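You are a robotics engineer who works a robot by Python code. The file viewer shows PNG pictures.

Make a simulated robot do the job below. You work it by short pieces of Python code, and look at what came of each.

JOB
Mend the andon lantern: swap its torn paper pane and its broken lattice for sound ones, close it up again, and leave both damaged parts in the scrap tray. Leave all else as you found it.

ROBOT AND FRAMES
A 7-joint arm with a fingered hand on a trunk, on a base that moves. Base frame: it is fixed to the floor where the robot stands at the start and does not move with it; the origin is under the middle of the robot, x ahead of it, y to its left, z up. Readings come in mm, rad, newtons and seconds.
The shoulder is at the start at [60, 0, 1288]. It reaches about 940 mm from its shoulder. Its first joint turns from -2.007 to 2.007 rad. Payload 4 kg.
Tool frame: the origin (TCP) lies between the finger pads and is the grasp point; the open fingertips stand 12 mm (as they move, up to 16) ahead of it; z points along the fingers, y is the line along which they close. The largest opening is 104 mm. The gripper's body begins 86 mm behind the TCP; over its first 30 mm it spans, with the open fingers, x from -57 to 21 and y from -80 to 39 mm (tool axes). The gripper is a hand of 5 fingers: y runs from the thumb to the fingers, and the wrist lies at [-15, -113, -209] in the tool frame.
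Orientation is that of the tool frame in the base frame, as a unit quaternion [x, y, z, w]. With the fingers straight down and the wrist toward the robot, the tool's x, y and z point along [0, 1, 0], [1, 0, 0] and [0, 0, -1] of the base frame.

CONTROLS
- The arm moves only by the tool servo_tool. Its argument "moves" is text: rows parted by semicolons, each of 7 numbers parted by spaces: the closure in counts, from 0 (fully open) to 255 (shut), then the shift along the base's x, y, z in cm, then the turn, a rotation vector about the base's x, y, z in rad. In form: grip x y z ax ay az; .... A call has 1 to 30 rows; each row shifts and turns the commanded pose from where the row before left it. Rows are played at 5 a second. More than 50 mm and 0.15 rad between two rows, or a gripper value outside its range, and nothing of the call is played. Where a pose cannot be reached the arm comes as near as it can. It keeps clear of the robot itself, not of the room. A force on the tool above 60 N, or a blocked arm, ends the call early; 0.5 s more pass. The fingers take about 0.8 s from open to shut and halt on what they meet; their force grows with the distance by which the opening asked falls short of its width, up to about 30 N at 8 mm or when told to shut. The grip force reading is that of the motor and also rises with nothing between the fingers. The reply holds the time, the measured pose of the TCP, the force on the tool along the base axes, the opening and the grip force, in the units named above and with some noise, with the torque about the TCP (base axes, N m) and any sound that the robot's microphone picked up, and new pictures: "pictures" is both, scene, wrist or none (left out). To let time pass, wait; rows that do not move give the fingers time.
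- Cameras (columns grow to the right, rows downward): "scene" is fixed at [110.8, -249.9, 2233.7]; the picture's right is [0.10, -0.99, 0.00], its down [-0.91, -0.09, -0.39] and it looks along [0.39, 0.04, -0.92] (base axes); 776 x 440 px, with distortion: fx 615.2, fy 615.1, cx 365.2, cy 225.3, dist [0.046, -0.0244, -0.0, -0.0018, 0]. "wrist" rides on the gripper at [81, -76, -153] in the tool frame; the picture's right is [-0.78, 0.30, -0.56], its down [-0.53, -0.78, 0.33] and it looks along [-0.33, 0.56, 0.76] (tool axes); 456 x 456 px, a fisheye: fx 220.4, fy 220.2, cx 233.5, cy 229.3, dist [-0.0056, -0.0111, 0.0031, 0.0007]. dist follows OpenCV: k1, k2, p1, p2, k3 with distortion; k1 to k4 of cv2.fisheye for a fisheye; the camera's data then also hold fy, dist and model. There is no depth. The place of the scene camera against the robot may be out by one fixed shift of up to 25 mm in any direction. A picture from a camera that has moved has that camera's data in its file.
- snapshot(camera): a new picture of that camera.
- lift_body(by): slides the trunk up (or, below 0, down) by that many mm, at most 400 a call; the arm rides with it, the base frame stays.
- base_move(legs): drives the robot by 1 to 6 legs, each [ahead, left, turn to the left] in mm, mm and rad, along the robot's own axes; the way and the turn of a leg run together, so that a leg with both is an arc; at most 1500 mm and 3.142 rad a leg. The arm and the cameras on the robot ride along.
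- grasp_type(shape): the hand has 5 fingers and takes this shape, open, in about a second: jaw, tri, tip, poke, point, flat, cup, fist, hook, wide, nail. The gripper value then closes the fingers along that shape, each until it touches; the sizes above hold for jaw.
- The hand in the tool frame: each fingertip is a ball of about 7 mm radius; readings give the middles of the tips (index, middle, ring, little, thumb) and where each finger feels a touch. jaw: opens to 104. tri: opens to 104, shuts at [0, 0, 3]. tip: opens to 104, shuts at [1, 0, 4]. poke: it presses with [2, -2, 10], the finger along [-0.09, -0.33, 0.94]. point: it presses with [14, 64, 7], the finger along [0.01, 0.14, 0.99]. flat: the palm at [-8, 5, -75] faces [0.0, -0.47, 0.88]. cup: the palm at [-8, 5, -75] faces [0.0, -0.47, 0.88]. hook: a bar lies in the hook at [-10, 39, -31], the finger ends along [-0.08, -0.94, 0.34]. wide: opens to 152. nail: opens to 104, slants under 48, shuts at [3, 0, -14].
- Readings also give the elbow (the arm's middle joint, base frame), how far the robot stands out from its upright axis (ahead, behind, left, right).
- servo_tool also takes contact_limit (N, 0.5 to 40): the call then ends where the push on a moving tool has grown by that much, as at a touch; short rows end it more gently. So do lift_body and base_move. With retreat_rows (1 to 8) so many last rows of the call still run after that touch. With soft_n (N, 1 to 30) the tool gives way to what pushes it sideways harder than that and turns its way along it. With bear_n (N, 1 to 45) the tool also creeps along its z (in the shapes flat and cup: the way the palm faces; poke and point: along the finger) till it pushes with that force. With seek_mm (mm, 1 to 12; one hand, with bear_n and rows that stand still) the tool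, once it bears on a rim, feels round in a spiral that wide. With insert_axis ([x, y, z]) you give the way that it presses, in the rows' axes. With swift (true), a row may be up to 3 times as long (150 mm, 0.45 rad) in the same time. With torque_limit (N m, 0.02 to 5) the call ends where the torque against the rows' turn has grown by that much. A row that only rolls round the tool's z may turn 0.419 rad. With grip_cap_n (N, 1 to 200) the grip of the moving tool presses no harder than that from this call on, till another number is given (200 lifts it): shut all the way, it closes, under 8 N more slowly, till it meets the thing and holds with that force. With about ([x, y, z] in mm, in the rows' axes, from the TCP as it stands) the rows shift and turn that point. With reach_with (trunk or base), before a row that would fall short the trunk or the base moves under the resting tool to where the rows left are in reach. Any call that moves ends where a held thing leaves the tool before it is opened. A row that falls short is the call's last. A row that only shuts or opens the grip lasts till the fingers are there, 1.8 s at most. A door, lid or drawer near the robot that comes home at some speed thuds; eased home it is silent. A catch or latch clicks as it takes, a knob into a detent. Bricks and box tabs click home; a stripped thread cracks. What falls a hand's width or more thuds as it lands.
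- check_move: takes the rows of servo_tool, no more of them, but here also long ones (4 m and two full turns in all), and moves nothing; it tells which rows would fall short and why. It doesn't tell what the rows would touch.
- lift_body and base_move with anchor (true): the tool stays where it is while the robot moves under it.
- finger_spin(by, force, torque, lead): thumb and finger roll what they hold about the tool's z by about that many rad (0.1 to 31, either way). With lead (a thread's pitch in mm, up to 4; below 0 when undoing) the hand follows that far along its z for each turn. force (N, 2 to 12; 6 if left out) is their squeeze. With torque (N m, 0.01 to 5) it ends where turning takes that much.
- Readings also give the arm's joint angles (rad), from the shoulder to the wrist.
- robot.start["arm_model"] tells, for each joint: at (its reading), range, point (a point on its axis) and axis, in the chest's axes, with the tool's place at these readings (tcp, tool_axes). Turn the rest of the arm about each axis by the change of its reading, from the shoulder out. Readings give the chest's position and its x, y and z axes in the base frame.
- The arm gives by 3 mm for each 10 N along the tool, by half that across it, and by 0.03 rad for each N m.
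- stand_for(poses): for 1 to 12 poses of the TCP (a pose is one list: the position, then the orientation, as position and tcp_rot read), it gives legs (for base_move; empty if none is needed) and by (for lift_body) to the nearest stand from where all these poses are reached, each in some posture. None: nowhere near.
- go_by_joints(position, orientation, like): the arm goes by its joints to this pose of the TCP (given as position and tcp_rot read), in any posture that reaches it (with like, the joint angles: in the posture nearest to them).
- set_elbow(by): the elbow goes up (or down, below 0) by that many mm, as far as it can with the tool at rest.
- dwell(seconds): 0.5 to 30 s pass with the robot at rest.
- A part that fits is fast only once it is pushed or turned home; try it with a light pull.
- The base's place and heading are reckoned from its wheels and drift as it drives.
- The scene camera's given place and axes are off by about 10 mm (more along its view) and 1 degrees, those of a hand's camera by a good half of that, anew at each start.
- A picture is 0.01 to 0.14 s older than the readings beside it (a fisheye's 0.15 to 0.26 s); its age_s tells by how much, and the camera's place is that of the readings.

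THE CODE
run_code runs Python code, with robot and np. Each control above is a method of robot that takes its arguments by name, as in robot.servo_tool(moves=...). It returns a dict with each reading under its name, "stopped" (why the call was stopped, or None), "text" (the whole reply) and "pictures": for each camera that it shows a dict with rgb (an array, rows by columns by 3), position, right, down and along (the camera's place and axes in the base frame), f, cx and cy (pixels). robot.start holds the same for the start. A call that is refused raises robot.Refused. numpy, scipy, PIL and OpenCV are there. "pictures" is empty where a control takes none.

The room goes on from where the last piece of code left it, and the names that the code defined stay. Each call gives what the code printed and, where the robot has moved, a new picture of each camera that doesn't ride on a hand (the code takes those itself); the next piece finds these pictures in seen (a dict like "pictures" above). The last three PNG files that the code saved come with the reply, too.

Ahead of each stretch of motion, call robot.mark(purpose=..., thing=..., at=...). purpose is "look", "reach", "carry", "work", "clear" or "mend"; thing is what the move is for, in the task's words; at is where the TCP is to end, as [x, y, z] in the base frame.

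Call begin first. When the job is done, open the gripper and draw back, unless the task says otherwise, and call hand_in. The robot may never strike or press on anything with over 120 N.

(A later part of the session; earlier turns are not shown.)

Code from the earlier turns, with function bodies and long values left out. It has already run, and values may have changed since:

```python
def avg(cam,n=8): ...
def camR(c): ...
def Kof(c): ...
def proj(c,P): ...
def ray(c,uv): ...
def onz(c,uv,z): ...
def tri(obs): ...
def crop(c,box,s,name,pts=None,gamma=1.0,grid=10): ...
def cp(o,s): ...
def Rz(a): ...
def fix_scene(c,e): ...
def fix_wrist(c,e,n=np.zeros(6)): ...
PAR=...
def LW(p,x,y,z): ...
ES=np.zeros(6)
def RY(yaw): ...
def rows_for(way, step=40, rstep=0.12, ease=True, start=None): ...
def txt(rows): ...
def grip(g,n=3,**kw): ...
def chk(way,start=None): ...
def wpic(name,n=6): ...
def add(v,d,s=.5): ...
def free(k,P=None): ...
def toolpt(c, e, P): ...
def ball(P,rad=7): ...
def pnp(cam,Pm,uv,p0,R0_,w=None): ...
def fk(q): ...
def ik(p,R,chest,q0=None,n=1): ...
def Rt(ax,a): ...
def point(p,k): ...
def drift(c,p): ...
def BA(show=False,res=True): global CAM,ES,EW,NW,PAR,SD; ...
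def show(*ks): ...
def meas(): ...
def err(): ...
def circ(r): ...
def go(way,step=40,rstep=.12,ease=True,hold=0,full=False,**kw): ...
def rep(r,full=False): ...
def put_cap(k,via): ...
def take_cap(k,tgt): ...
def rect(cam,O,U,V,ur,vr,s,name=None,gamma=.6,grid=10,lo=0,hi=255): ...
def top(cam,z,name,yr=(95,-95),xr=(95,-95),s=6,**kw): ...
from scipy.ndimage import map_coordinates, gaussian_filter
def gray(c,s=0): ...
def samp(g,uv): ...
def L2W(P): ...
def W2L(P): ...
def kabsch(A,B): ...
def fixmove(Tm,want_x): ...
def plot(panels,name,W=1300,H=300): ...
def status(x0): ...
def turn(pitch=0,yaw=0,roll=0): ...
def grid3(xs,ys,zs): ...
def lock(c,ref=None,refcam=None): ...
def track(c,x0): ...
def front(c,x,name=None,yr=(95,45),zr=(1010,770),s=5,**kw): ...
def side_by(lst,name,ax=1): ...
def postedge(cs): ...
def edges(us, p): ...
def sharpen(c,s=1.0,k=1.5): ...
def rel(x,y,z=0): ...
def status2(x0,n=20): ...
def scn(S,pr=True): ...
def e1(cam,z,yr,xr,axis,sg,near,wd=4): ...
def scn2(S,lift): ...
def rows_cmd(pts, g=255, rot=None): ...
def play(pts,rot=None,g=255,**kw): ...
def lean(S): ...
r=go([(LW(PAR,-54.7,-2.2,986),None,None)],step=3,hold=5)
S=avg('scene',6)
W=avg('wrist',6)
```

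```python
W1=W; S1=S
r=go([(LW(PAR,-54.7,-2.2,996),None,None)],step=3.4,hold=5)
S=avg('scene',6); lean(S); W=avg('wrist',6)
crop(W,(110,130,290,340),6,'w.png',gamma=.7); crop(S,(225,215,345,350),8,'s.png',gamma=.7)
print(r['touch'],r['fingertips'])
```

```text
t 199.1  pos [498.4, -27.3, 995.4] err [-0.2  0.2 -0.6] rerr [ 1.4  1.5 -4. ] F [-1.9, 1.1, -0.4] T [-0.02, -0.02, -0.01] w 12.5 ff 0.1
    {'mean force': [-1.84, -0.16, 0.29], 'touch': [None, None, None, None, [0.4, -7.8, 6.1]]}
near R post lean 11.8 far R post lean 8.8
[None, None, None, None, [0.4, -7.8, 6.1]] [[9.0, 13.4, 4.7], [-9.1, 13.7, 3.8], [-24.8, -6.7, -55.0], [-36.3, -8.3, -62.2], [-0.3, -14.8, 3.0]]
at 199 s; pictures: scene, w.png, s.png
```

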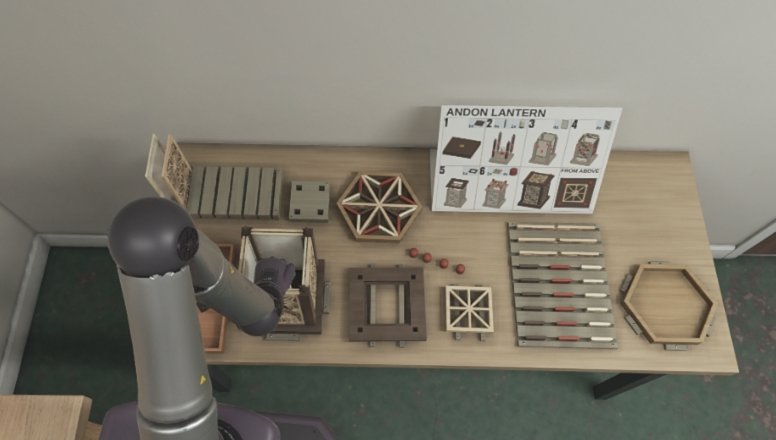

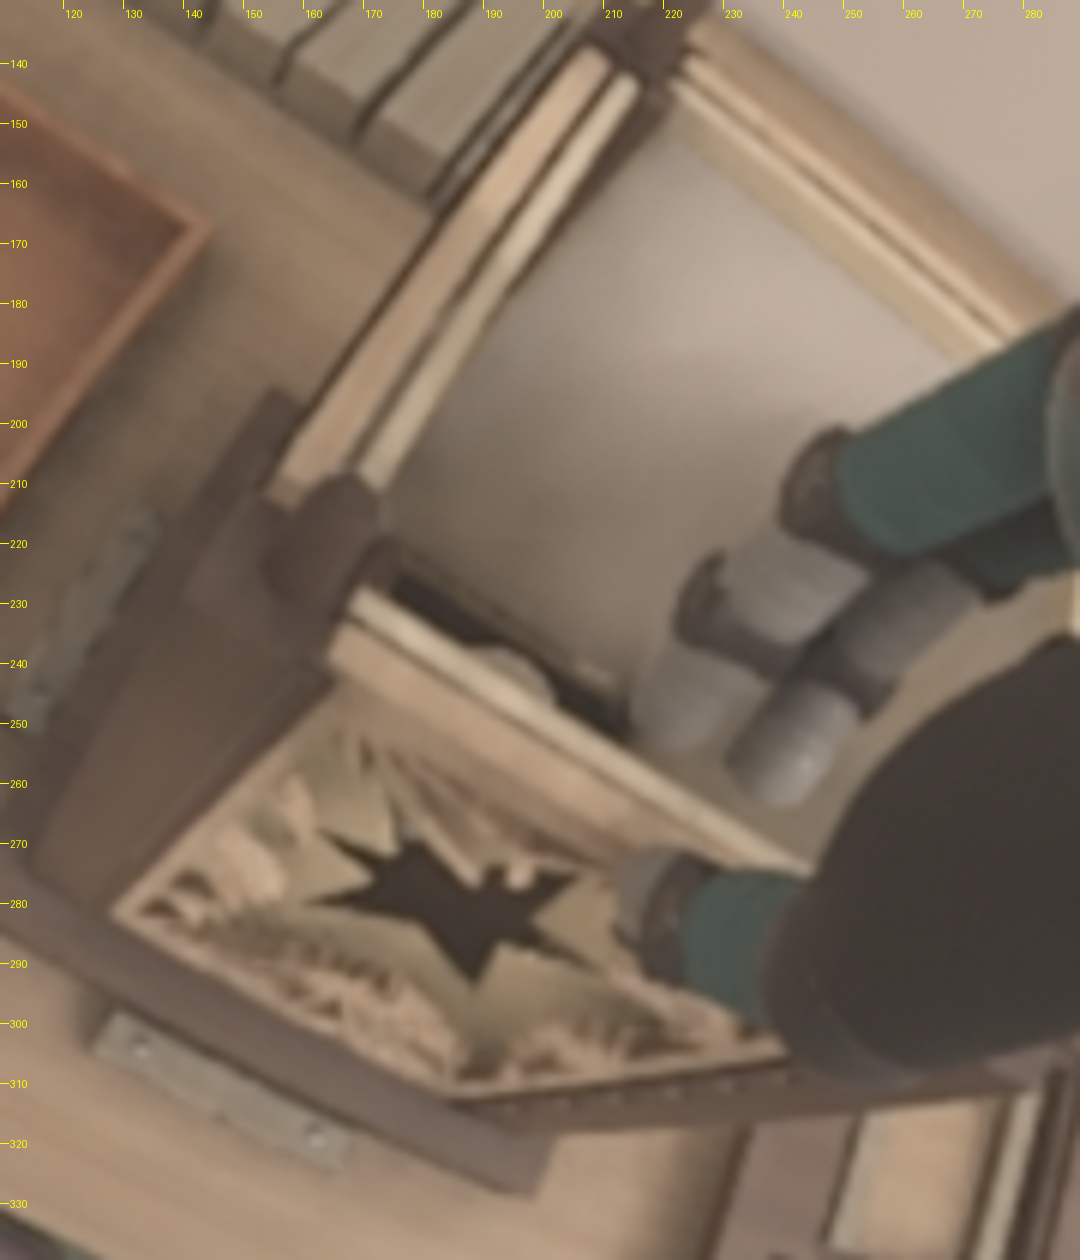

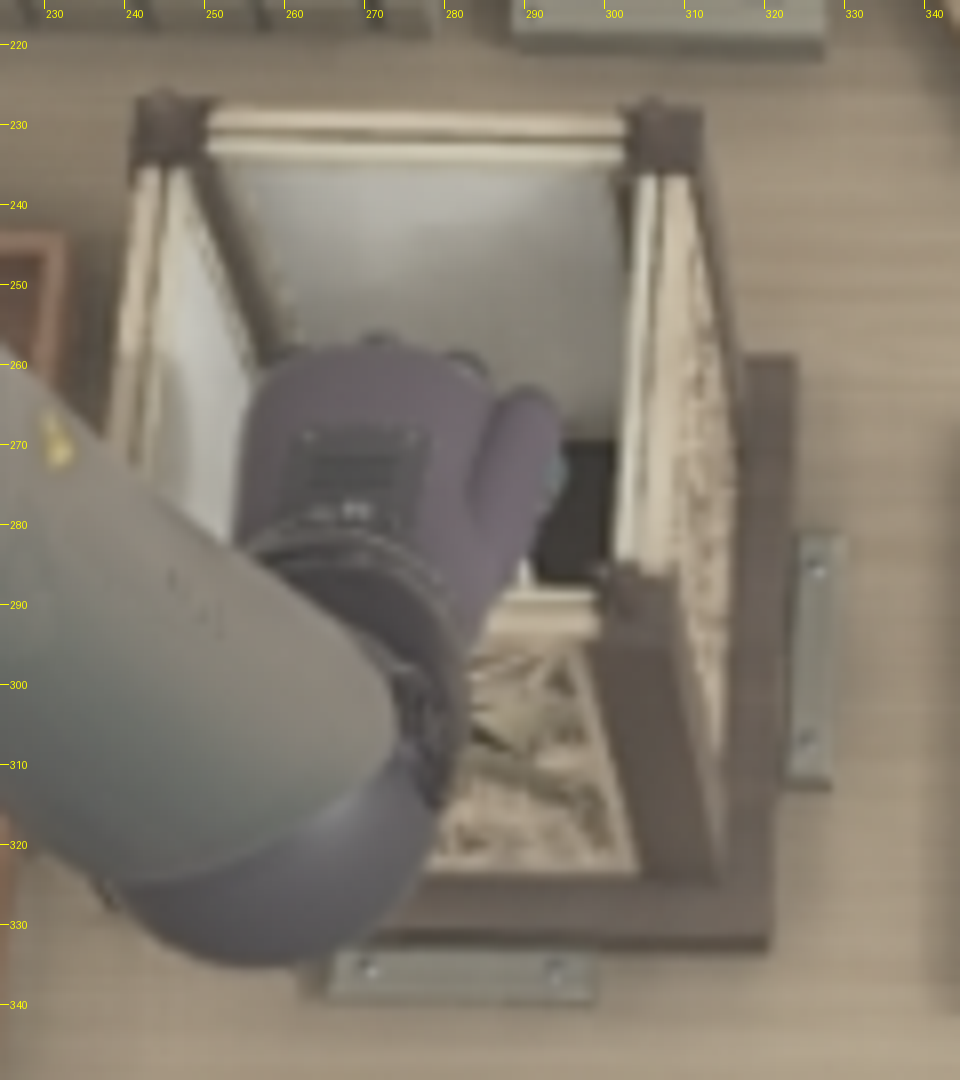

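```python
robot.mark(purpose='reach',thing='broken lattice',at=list(LW(PAR,-60.5,-2.2,977)))
r=go([(LW(PAR,-59.5,-2.2,992),None,None),(LW(PAR,-60.5,-2.2,977),None,None)],step=6,hold=3)
print(r['touch'])
r=grip(255,n=5,grip_cap_n=1); print(r['touch'])
S=avg('scene',6); lean(S); W=avg('wrist',6); W0=W; S0=S
crop(W,(110,130,290,340),6,'w.png',gamma=.7); crop(S,(225,215,345,350),8,'s.png',gamma=.7)
```

```text
t 201.1  pos [491.5, -25.4, 976.2] err [-1.3  2.6 -0.8] rerr [ 1.4  1.5 -4. ] F [-0.8, 0.8, -0.5] T [0.02, -0.03, -0.02] w 14.2 ff 0.1
    {'mean force': [0.01, 0.04, 0.18], 'touch': [None, None, None, None, [-0.3, -8.1, 3.2]]}
[None, None, None, None, [-0.3, -8.1, 3.2]]
t 207.1  pos [491.5, -25.4, 976.4] err [-1.3  2.6 -0.6] rerr [ 1.4  1.5 -4. ] F [0.0, 0.2, 0.4] T [0.05, 0.02, 0.0] w 6.5 ff 1.3
    {'mean force': [-0.38, 0.1, 0.5], 'touch': [[9.0, 0.9, 3.7], [-9.7, 1.0, 4.8], None, None, [-0.1, -11.9, 3.6]]}
   tips [[9.4, 7.6, 4.1], [-8.8, 7.9, 2.9], [-25.4, -6.9, -57.6], [-35.3, -8.1, -62.4], [-0.2, -17.5, 4.3]]
[[9.0, 0.9, 3.7], [-9.7, 1.0, 4.8], None, None, [-0.1, -11.9, 3.6]]
near R post lean 3.0 far R post lean 1.6
at 215 s; pictures: scene, w.png, s.png
```

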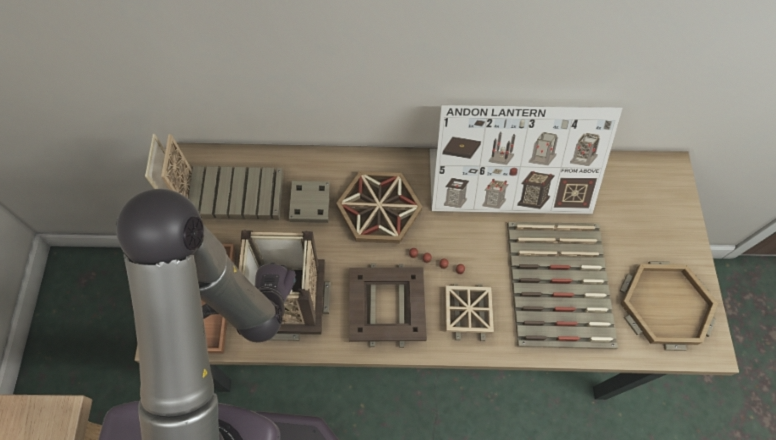

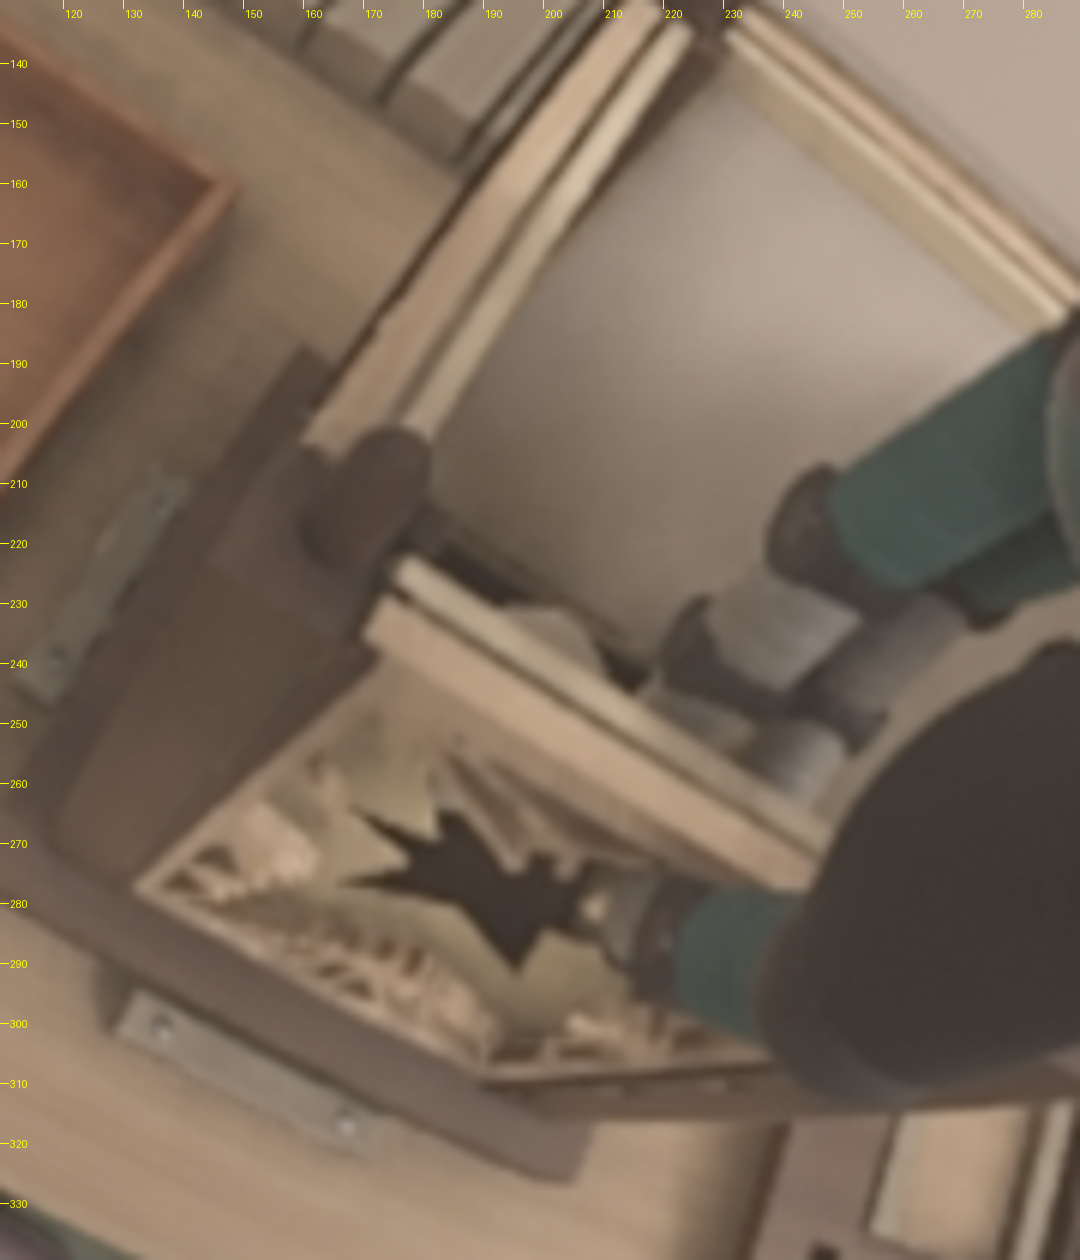

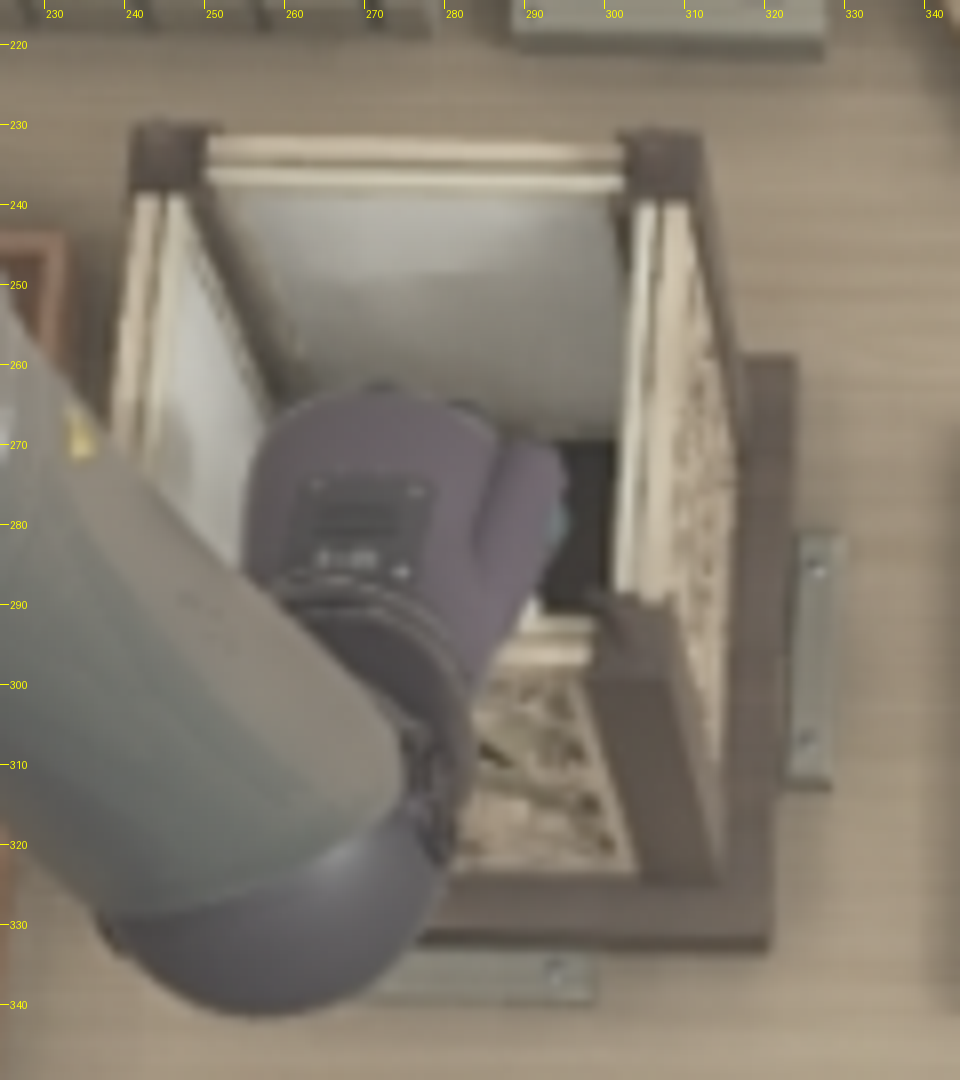

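```python
robot.mark(purpose='work',thing='broken lattice',at=list(LW(PAR,-60.0,-2.2,1000)))
r=go([(LW(PAR,-60.3,-2.2,985),None,None)],step=3,hold=4); print(r['touch'],r['fingertips'])
S=avg('scene',6); lean(S); W=avg('wrist',6); W1=W; S1=S
crop(W,(110,130,290,340),6,'w.png',gamma=.7); crop(S,(225,215,345,350),8,'s.png',gamma=.7)
```

```text
t 217.0  pos [493.8, -25.9, 982.7] err [ 0.8  2.  -2.3] rerr [ 1.4  1.5 -5.5] F [-1.2, 0.0, -1.2] T [0.0, 0.04, 0.03] w 7.1 ff 1.1
    {'mean force': [-0.43, -0.28, -1.32], 'touch': [[9.3, 1.0, 4.3], [-9.1, 1.0, 3.6], None, None, [0.4, -10.9, 2.3]]}
[[9.3, 1.0, 4.3], [-9.1, 1.0, 3.6], None, None, [0.4, -10.9, 2.3]] [[9.4, 7.6, 4.1], [-8.8, 7.9, 2.9], [-25.4, -6.9, -57.6], [-35.3, -8.1, -62.4], [0.2, -18.5, 2.8]]
near R post lean 4.3 far R post lean 2.2
at 225 s; pictures: scene, w.png, s.png
```

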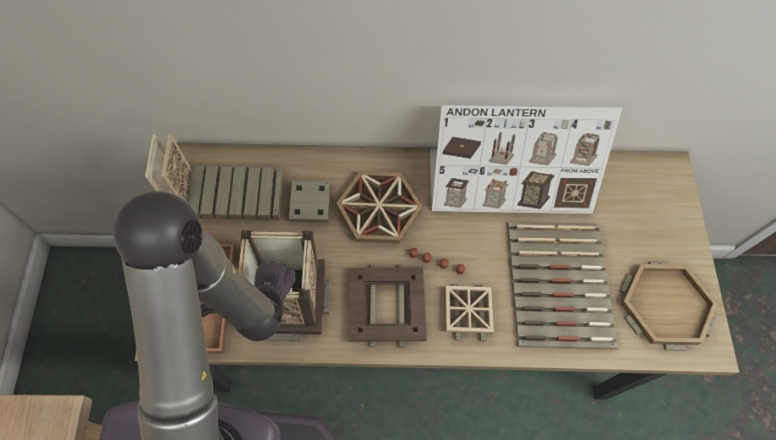

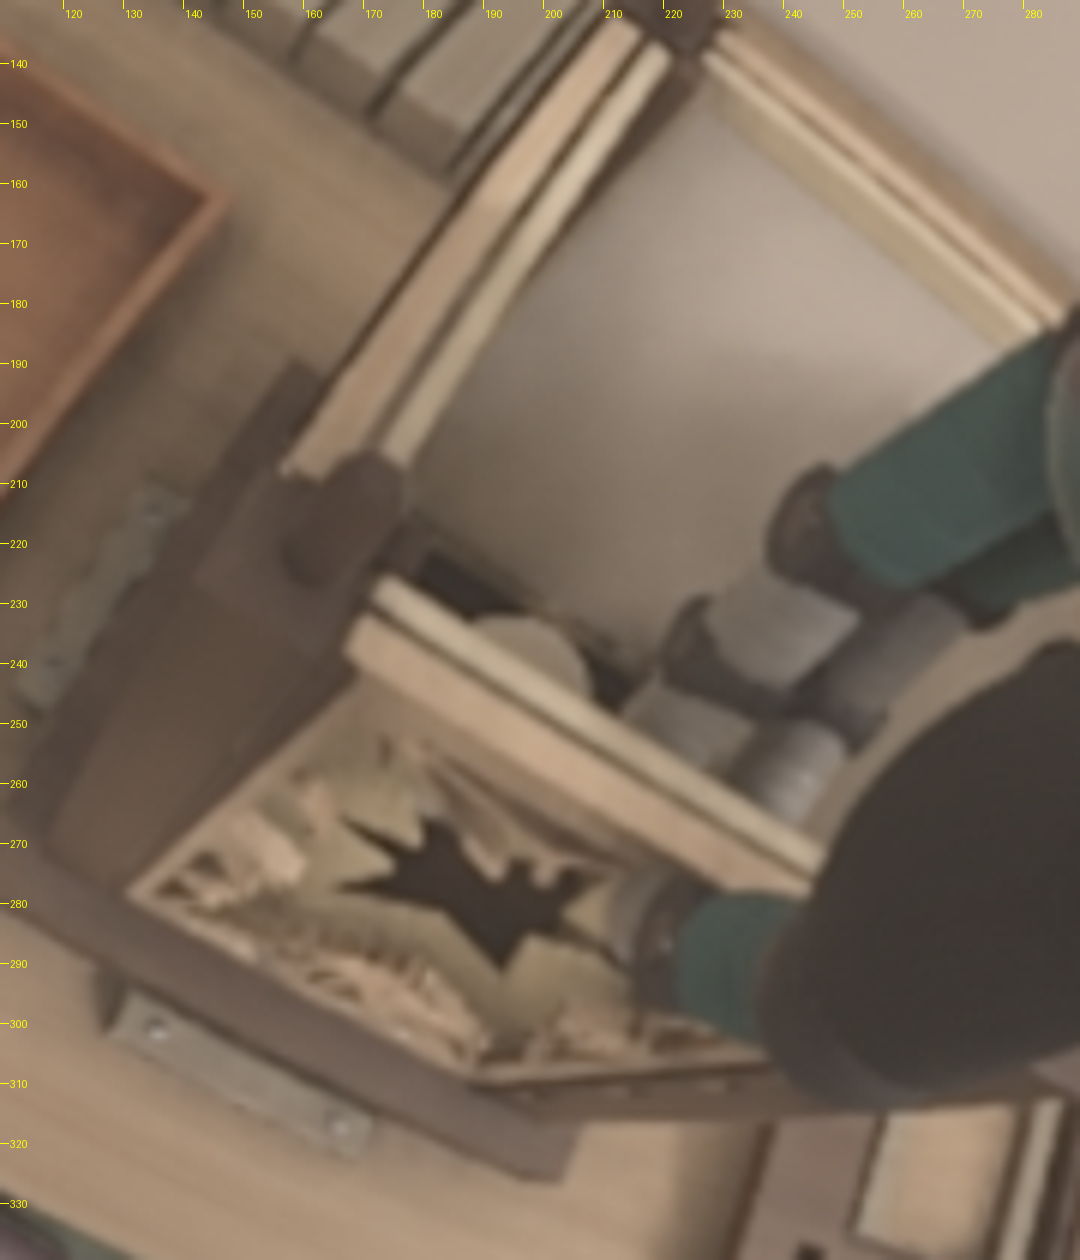

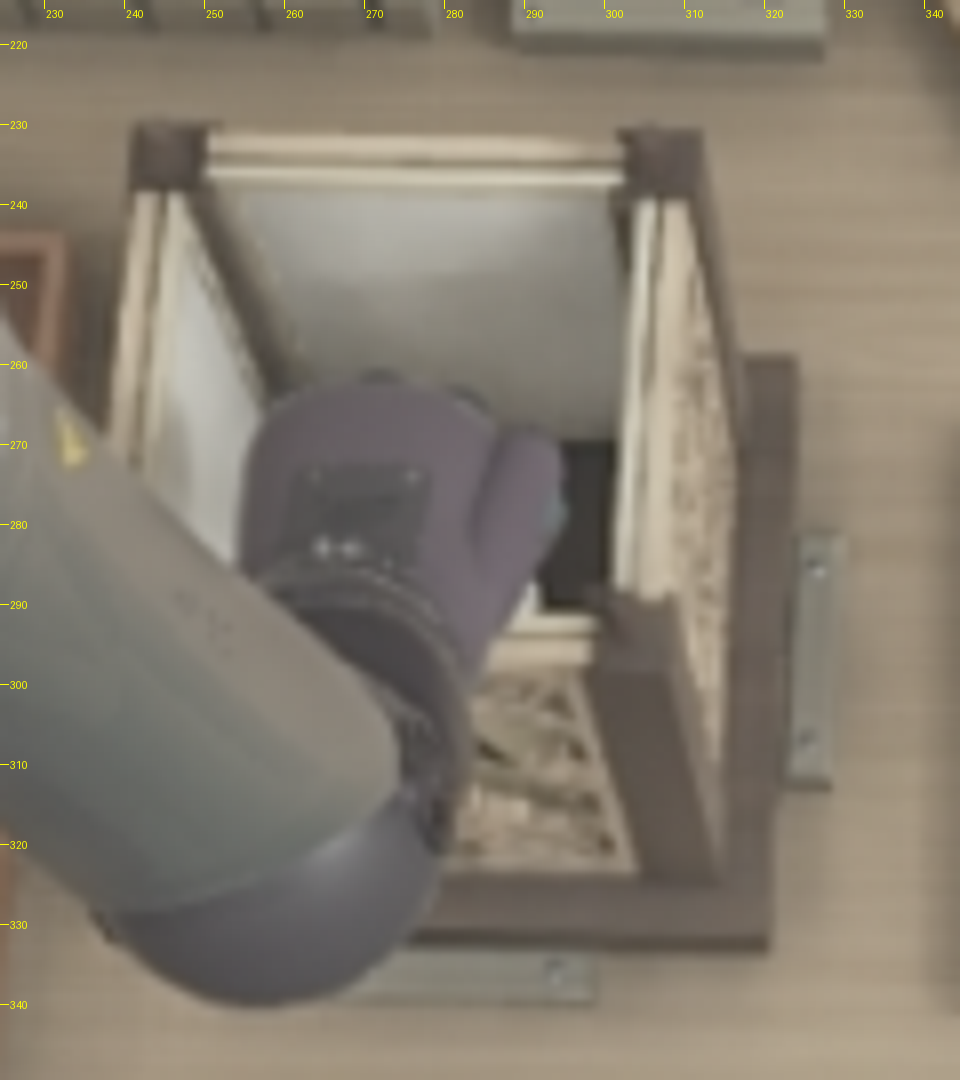

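```python
robot.mark(purpose='reach',thing='torn paper pane',at=list(LW(PAR,-75,-2.2,973)))
r=go([(LW(PAR,-68,-2.2,975),None,None),(LW(PAR,-74.5,-2.2,973),None,None)],step=4,hold=6,contact_limit=5); print(r['touch'],r['fingertips'])
S=avg('scene',4); W=avg('wrist',4); W0=W; S0=S
def lean2(S):
    cam=fix_scene(S,ES); o=top(cam,987,None,(-62,-74),(-58,-100),8); p=o[0].mean((1,2)); g=np.gradient(gaussian_filter(p,3),o[2])
    o2=top(cam,987,None,(-70,-76),(100,70),8); p2=o2[0].mean((1,2)); g2=np.gradient(gaussian_filter(p2,3),o2[2])
    print('near R post lean',round(o[2][np.argmax(g)]+77.8,1),'far R post lean',round(o2[2][np.argmax(g2)]-79.3,1))
lean2(S)
crop(W,(110,130,290,340),6,'w.png',gamma=.7); crop(S,(225,215,345,350),8,'s.png',gamma=.7)
```

```text
t 228.1  pos [479.2, -27.9, 971.9] err [ 0.4  1.2 -1.1] rerr [ 1.4  1.5 -5.5] F [1.6, -0.4, 0.7] T [-0.02, -0.01, -0.02] w 7.6 ff 1.1
    {'mean force': [1.23, -0.31, 1.19], 'touch': [[8.8, 1.8, 4.6], [-9.2, 2.1, 3.8], None, None, [0.2, -9.9, 3.1]]}
[[8.8, 1.8, 4.6], [-9.2, 2.1, 3.8], None, None, [0.2, -9.9, 3.1]] [[8.7, 8.2, 4.1], [-8.8, 7.9, 2.9], [-25.4, -6.9, -57.6], [-35.3, -8.1, -62.4], [0.2, -16.9, 3.7]]
near R post lean 18.9 far R post lean -0.3
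at 233 s; pictures: scene, w.png, s.png
```

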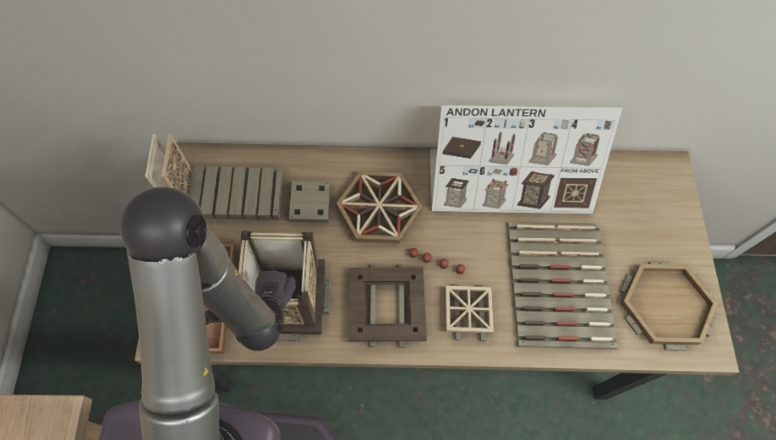

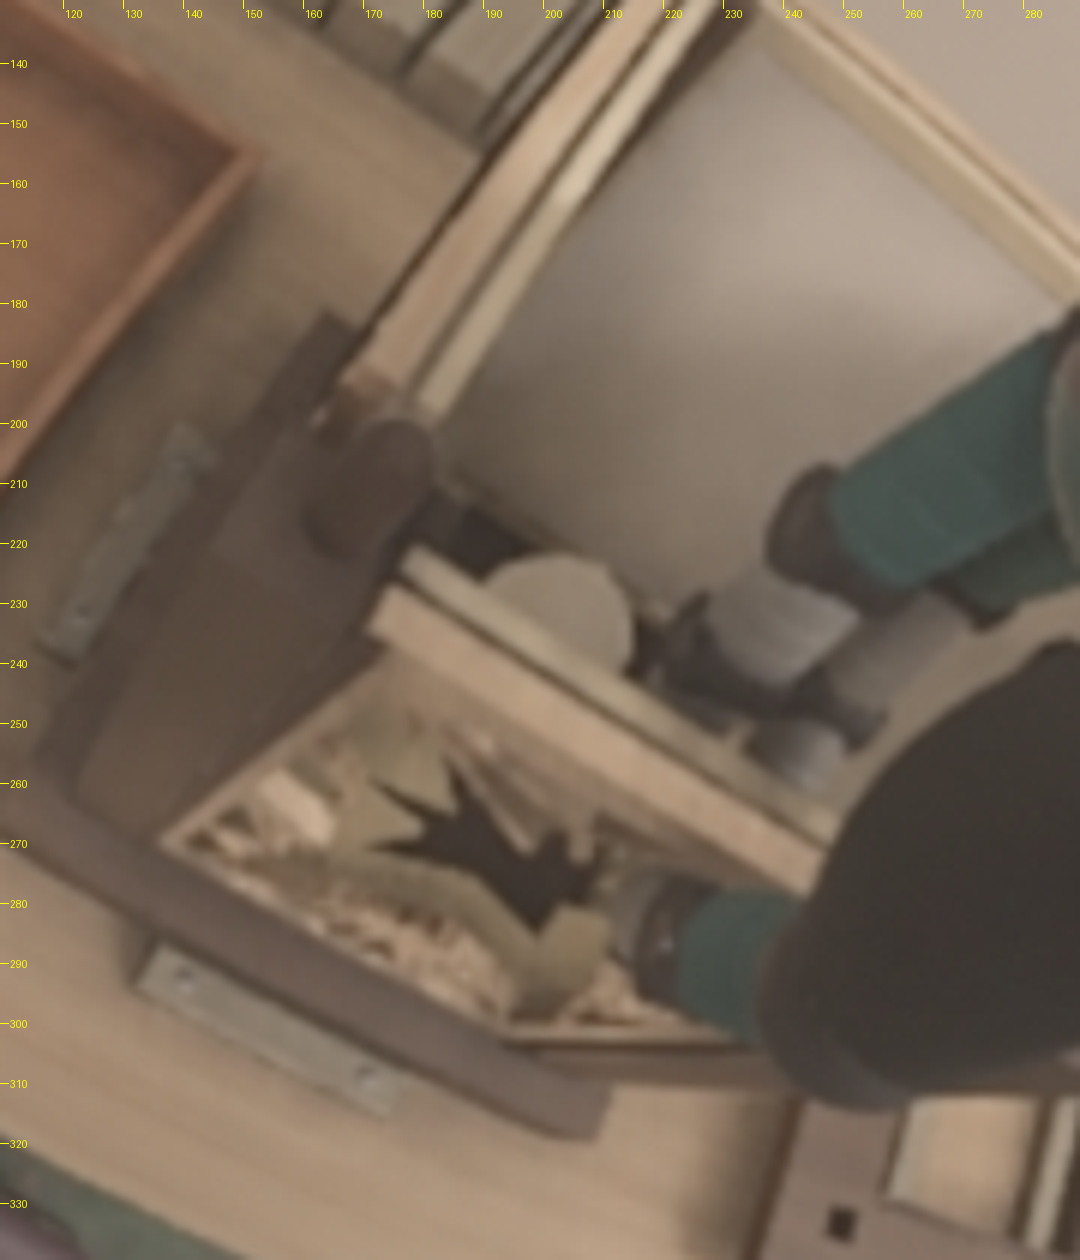

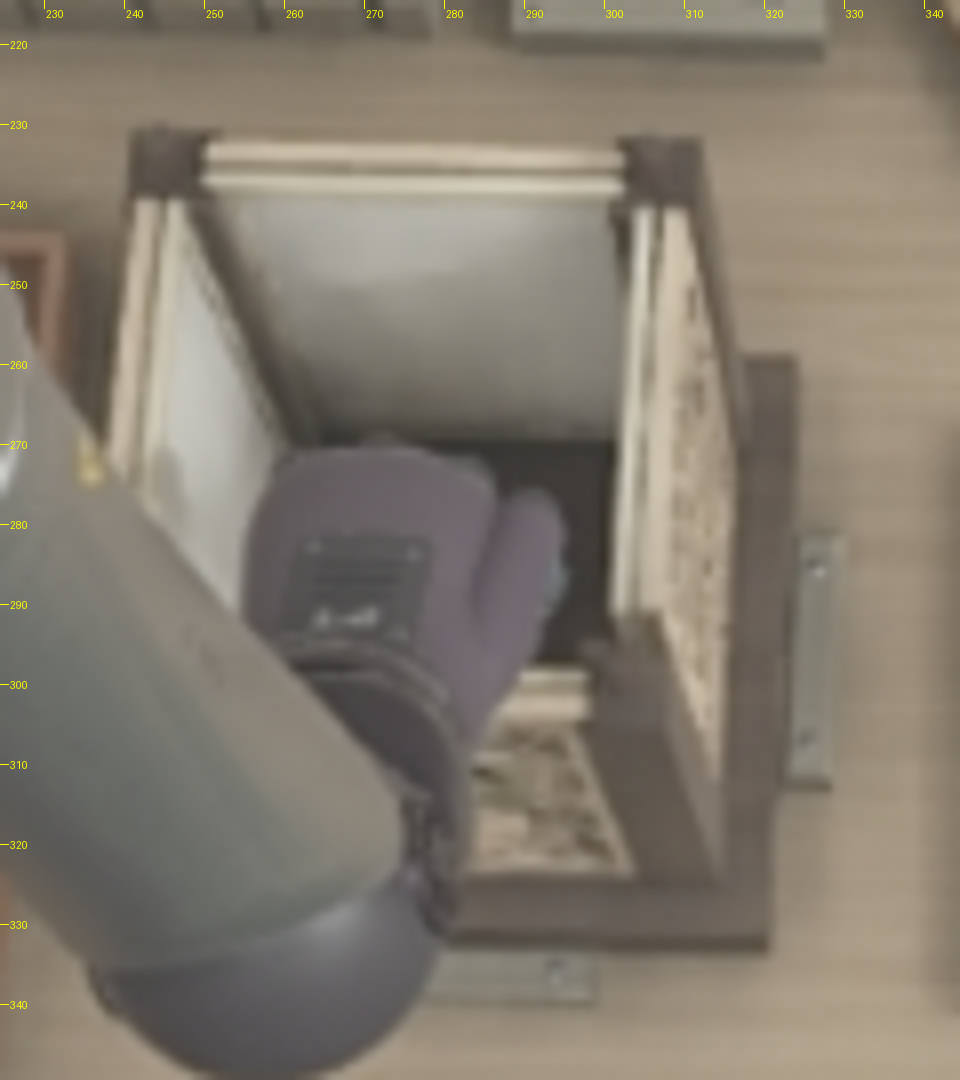

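```python
robot.mark(purpose='work',thing='torn paper pane',at=list(LW(PAR,-76.5,-2.2,999)))
r=go([(LW(PAR,-75.3,-2.2,973),None,None),(LW(PAR,-75.8,-2.2,982),None,None)],step=3,hold=5,grip_cap_n=1.6); print(r['touch'],r['fingertips'])
S=avg('scene',4); W=avg('wrist',4); W1=W; S1=S
crop(W,(110,130,290,340),6,'w.png',gamma=.7); crop(S,(225,215,345,350),8,'s.png',gamma=.7)
```

```text
t 236.2  pos [477.7, -27.6, 980.3] err [ 0.1  1.6 -1.7] rerr [ 1.4  1.5 -4. ] F [1.6, 1.1, -0.9] T [0.04, 0.02, -0.04] w 6.8 ff 1.3
    {'mean force': [1.44, 0.0, -1.31], 'touch': [[8.8, 2.0, 4.6], [-8.3, 2.5, 3.8], None, None, [-0.2, -9.6, 3.1]]}
[[8.8, 2.0, 4.6], [-8.3, 2.5, 3.8], None, None, [-0.2, -9.6, 3.1]] [[8.9, 7.9, 5.0], [-8.8, 7.9, 2.9], [-24.4, -6.1, -57.9], [-36.8, -7.9, -64.4], [0.0, -16.0, 2.7]]
at 241 s; pictures: scene, w.png, s.png
```

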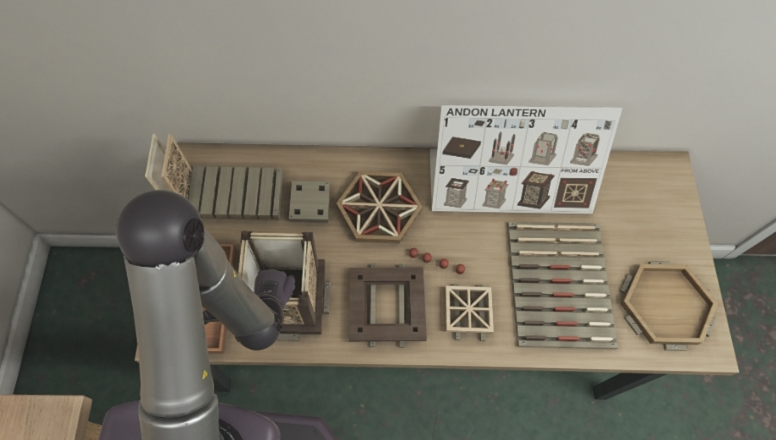

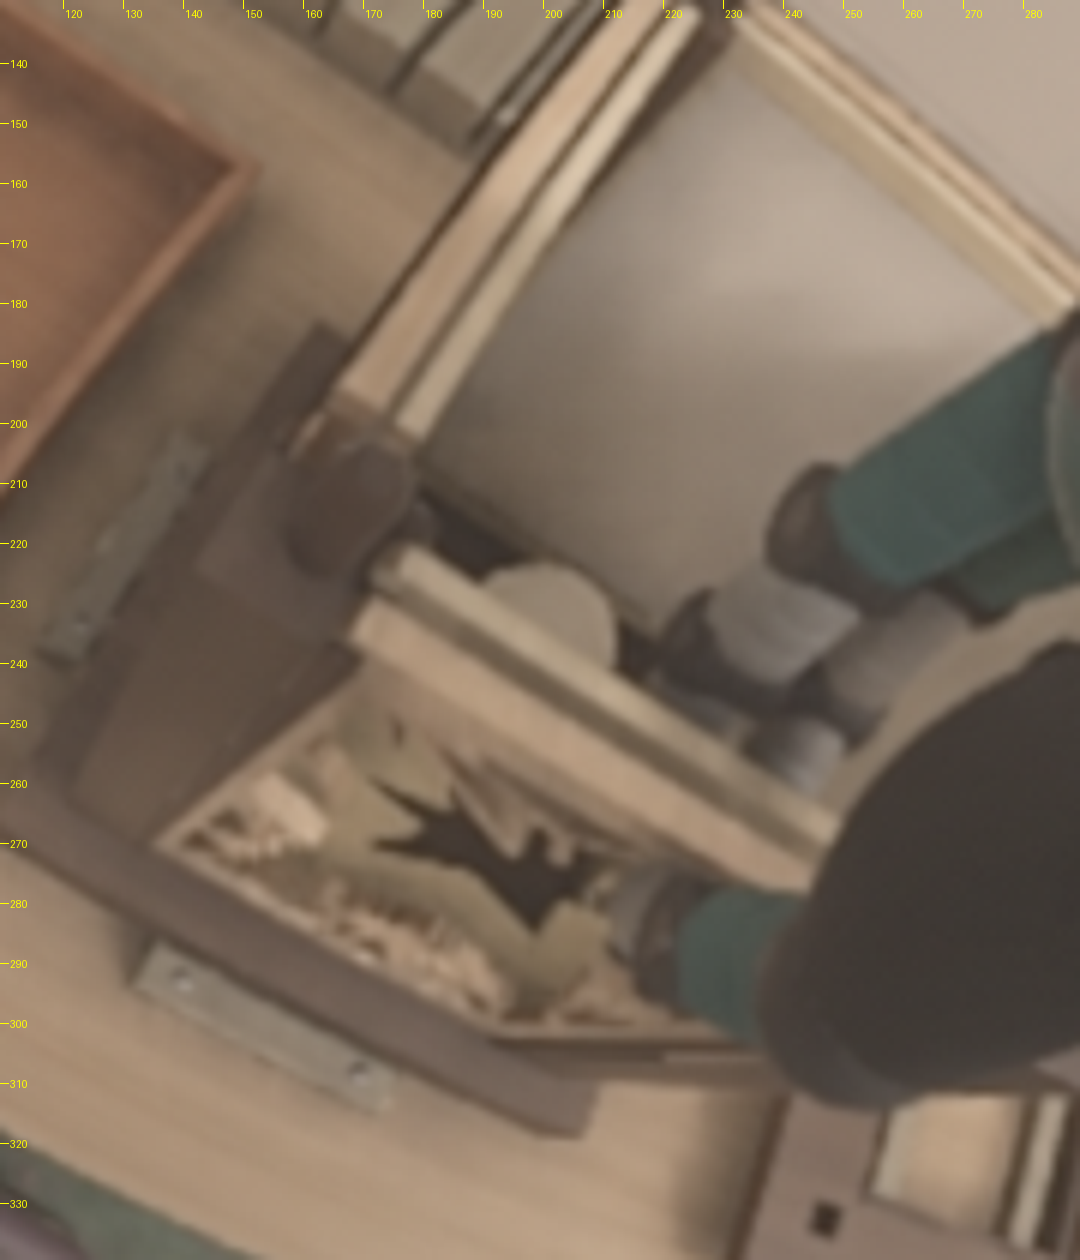

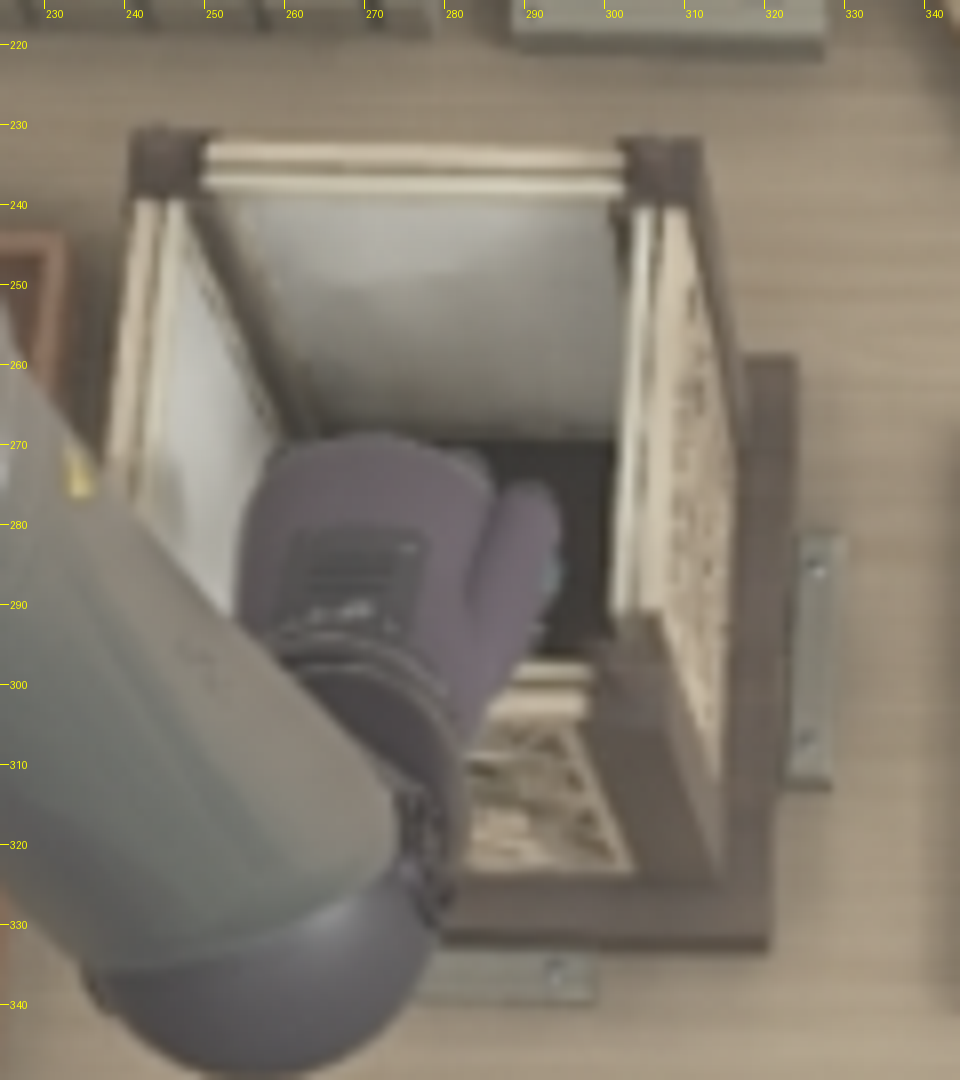

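```python
r=go([(LW(PAR,-77.2,-2.2,1001),None,None)],step=3.5,hold=6); print(r['touch'],r['fingertips'])
S=avg('scene',4); W=avg('wrist',4); W2=W; S2=S
crop(W,(110,130,290,340),6,'w.png',gamma=.7); crop(S,(225,215,345,350),8,'s.png',gamma=.7)
```

```text
t 246.3  pos [476.8, -27.4, 998.8] err [ 0.6  1.9 -2.2] rerr [ 1.4  1.5 -4. ] F [2.8, 0.7, -0.1] T [0.01, -0.01, -0.03] w 7.5 ff 1.8
    {'mean force': [2.03, 0.12, -1.03], 'touch': [[8.7, 2.9, 4.9], [-8.9, 2.9, 3.5], None, None, [-0.5, -10.6, 4.8]]}
[[8.7, 2.9, 4.9], [-8.9, 2.9, 3.5], None, None, [-0.5, -10.6, 4.8]] [[8.9, 7.9, 5.0], [-8.8, 7.9, 2.9], [-24.4, -6.1, -57.9], [-36.8, -7.9, -64.4], [0.0, -16.0, 2.7]]
at 252 s; pictures: scene, w.png, s.png
```

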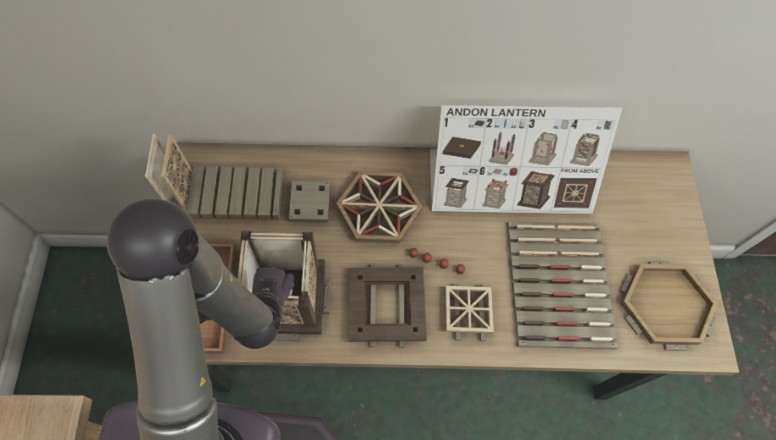

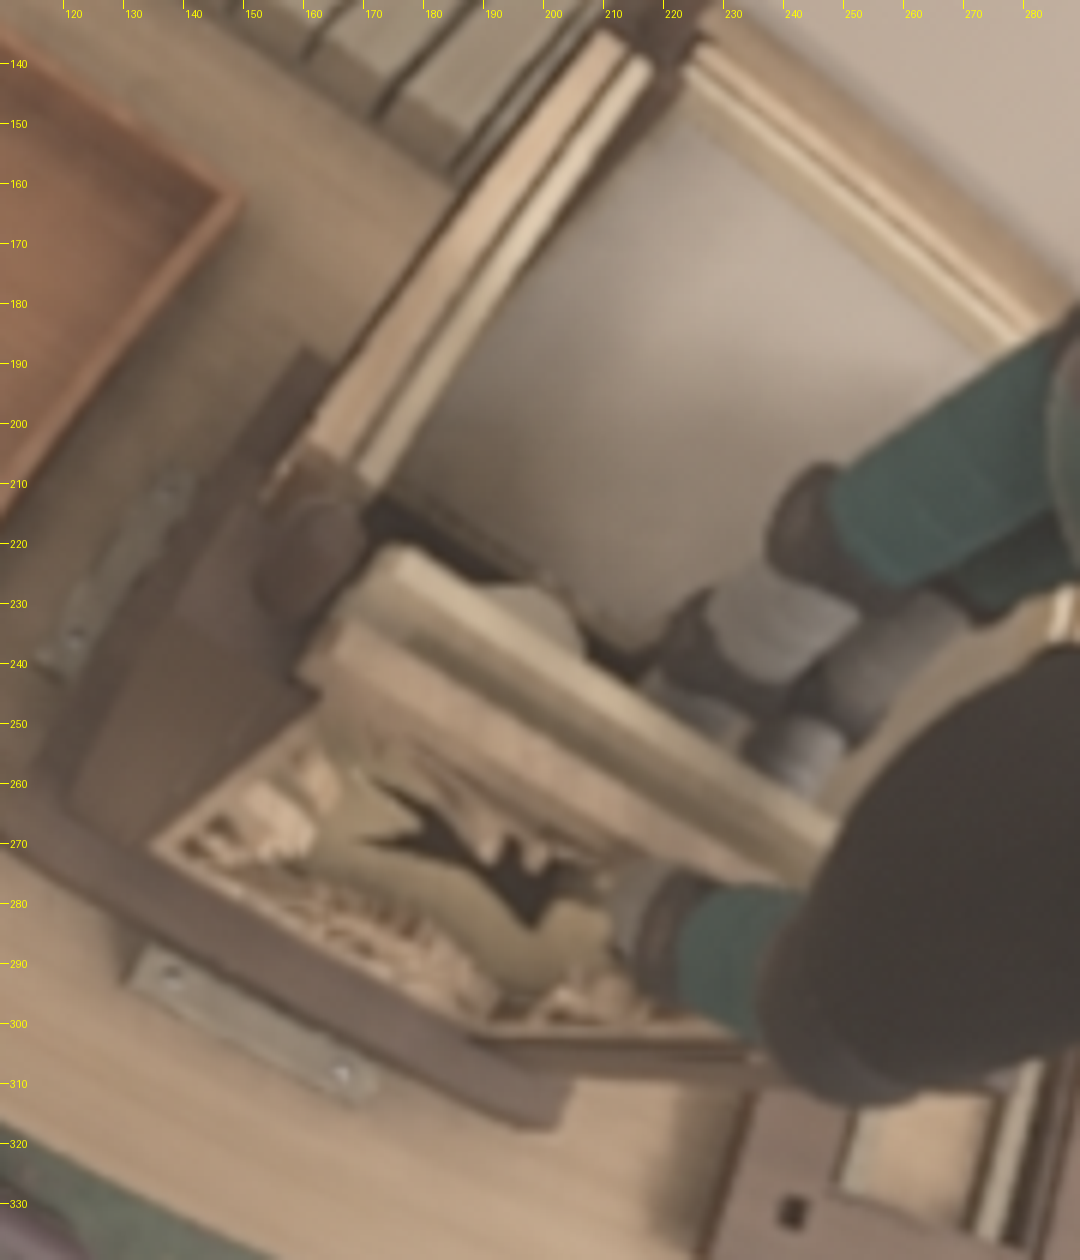

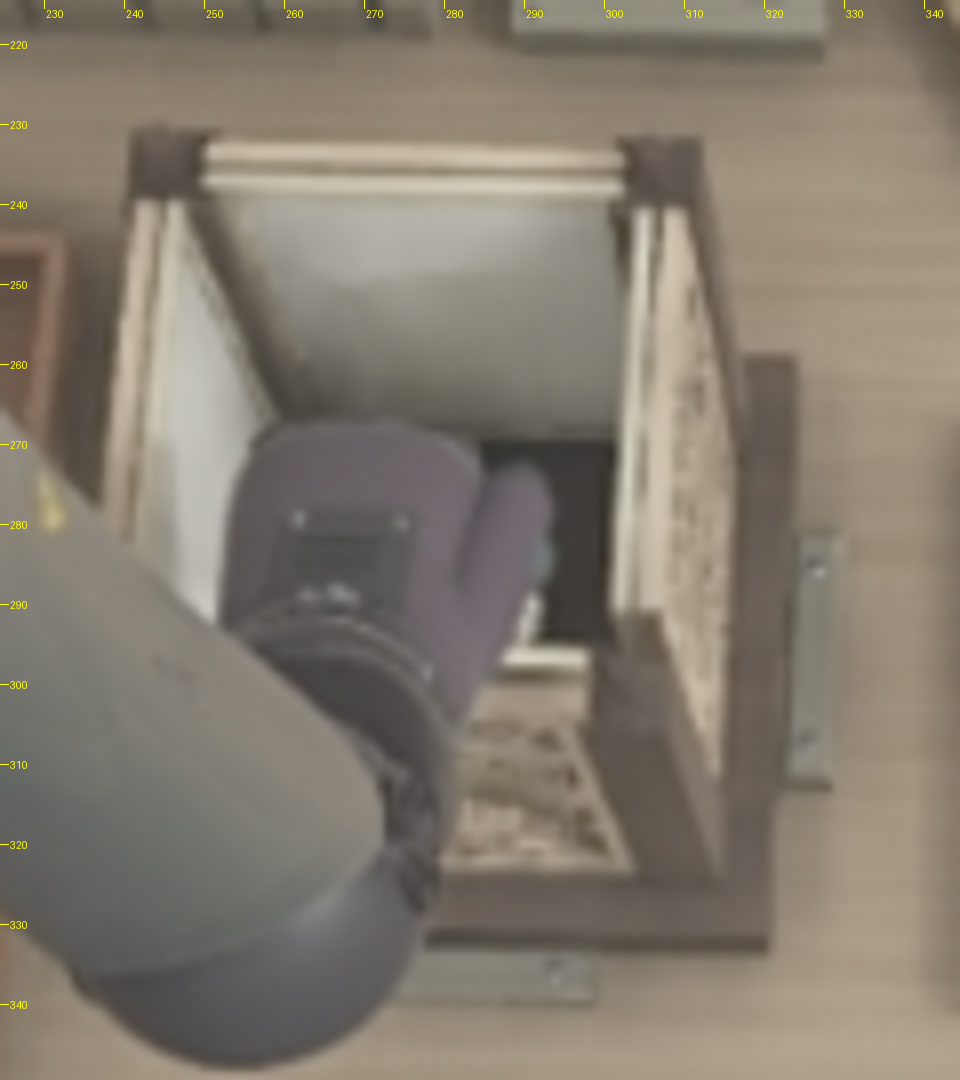

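```python
r=go([(LW(PAR,-77.4,-2.2,1010),None,None)],step=3.5,hold=8); print(r['touch'],r['fingertips'])
S=avg('scene',4); W=avg('wrist',4); W3=W; S3=S
crop(W,(110,130,290,340),6,'w.png',gamma=.7); crop(S,(225,215,345,350),8,'s.png',gamma=.7)
```

```text
t 256.0  pos [475.8, -28.7, 1010.3] err [-0.2  0.6  0.3] rerr [ 1.4  1.5 -5.5] F [1.8, -0.5, -0.2] T [0.04, 0.01, -0.04] w 7.1 ff 1.7
    {'mean force': [2.25, 0.07, -0.69], 'touch': [[9.1, 1.4, 4.9], [-9.1, 2.6, 4.1], None, None, None]}
[[9.1, 1.4, 4.9], [-9.1, 2.6, 4.1], None, None, None] [[8.6, 6.8, 5.6], [-8.8, 7.9, 2.9], [-24.4, -6.1, -57.9], [-36.8, -7.9, -64.4], [0.1, -15.1, 3.4]]
at 261 s; pictures: scene, w.png, s.png
```

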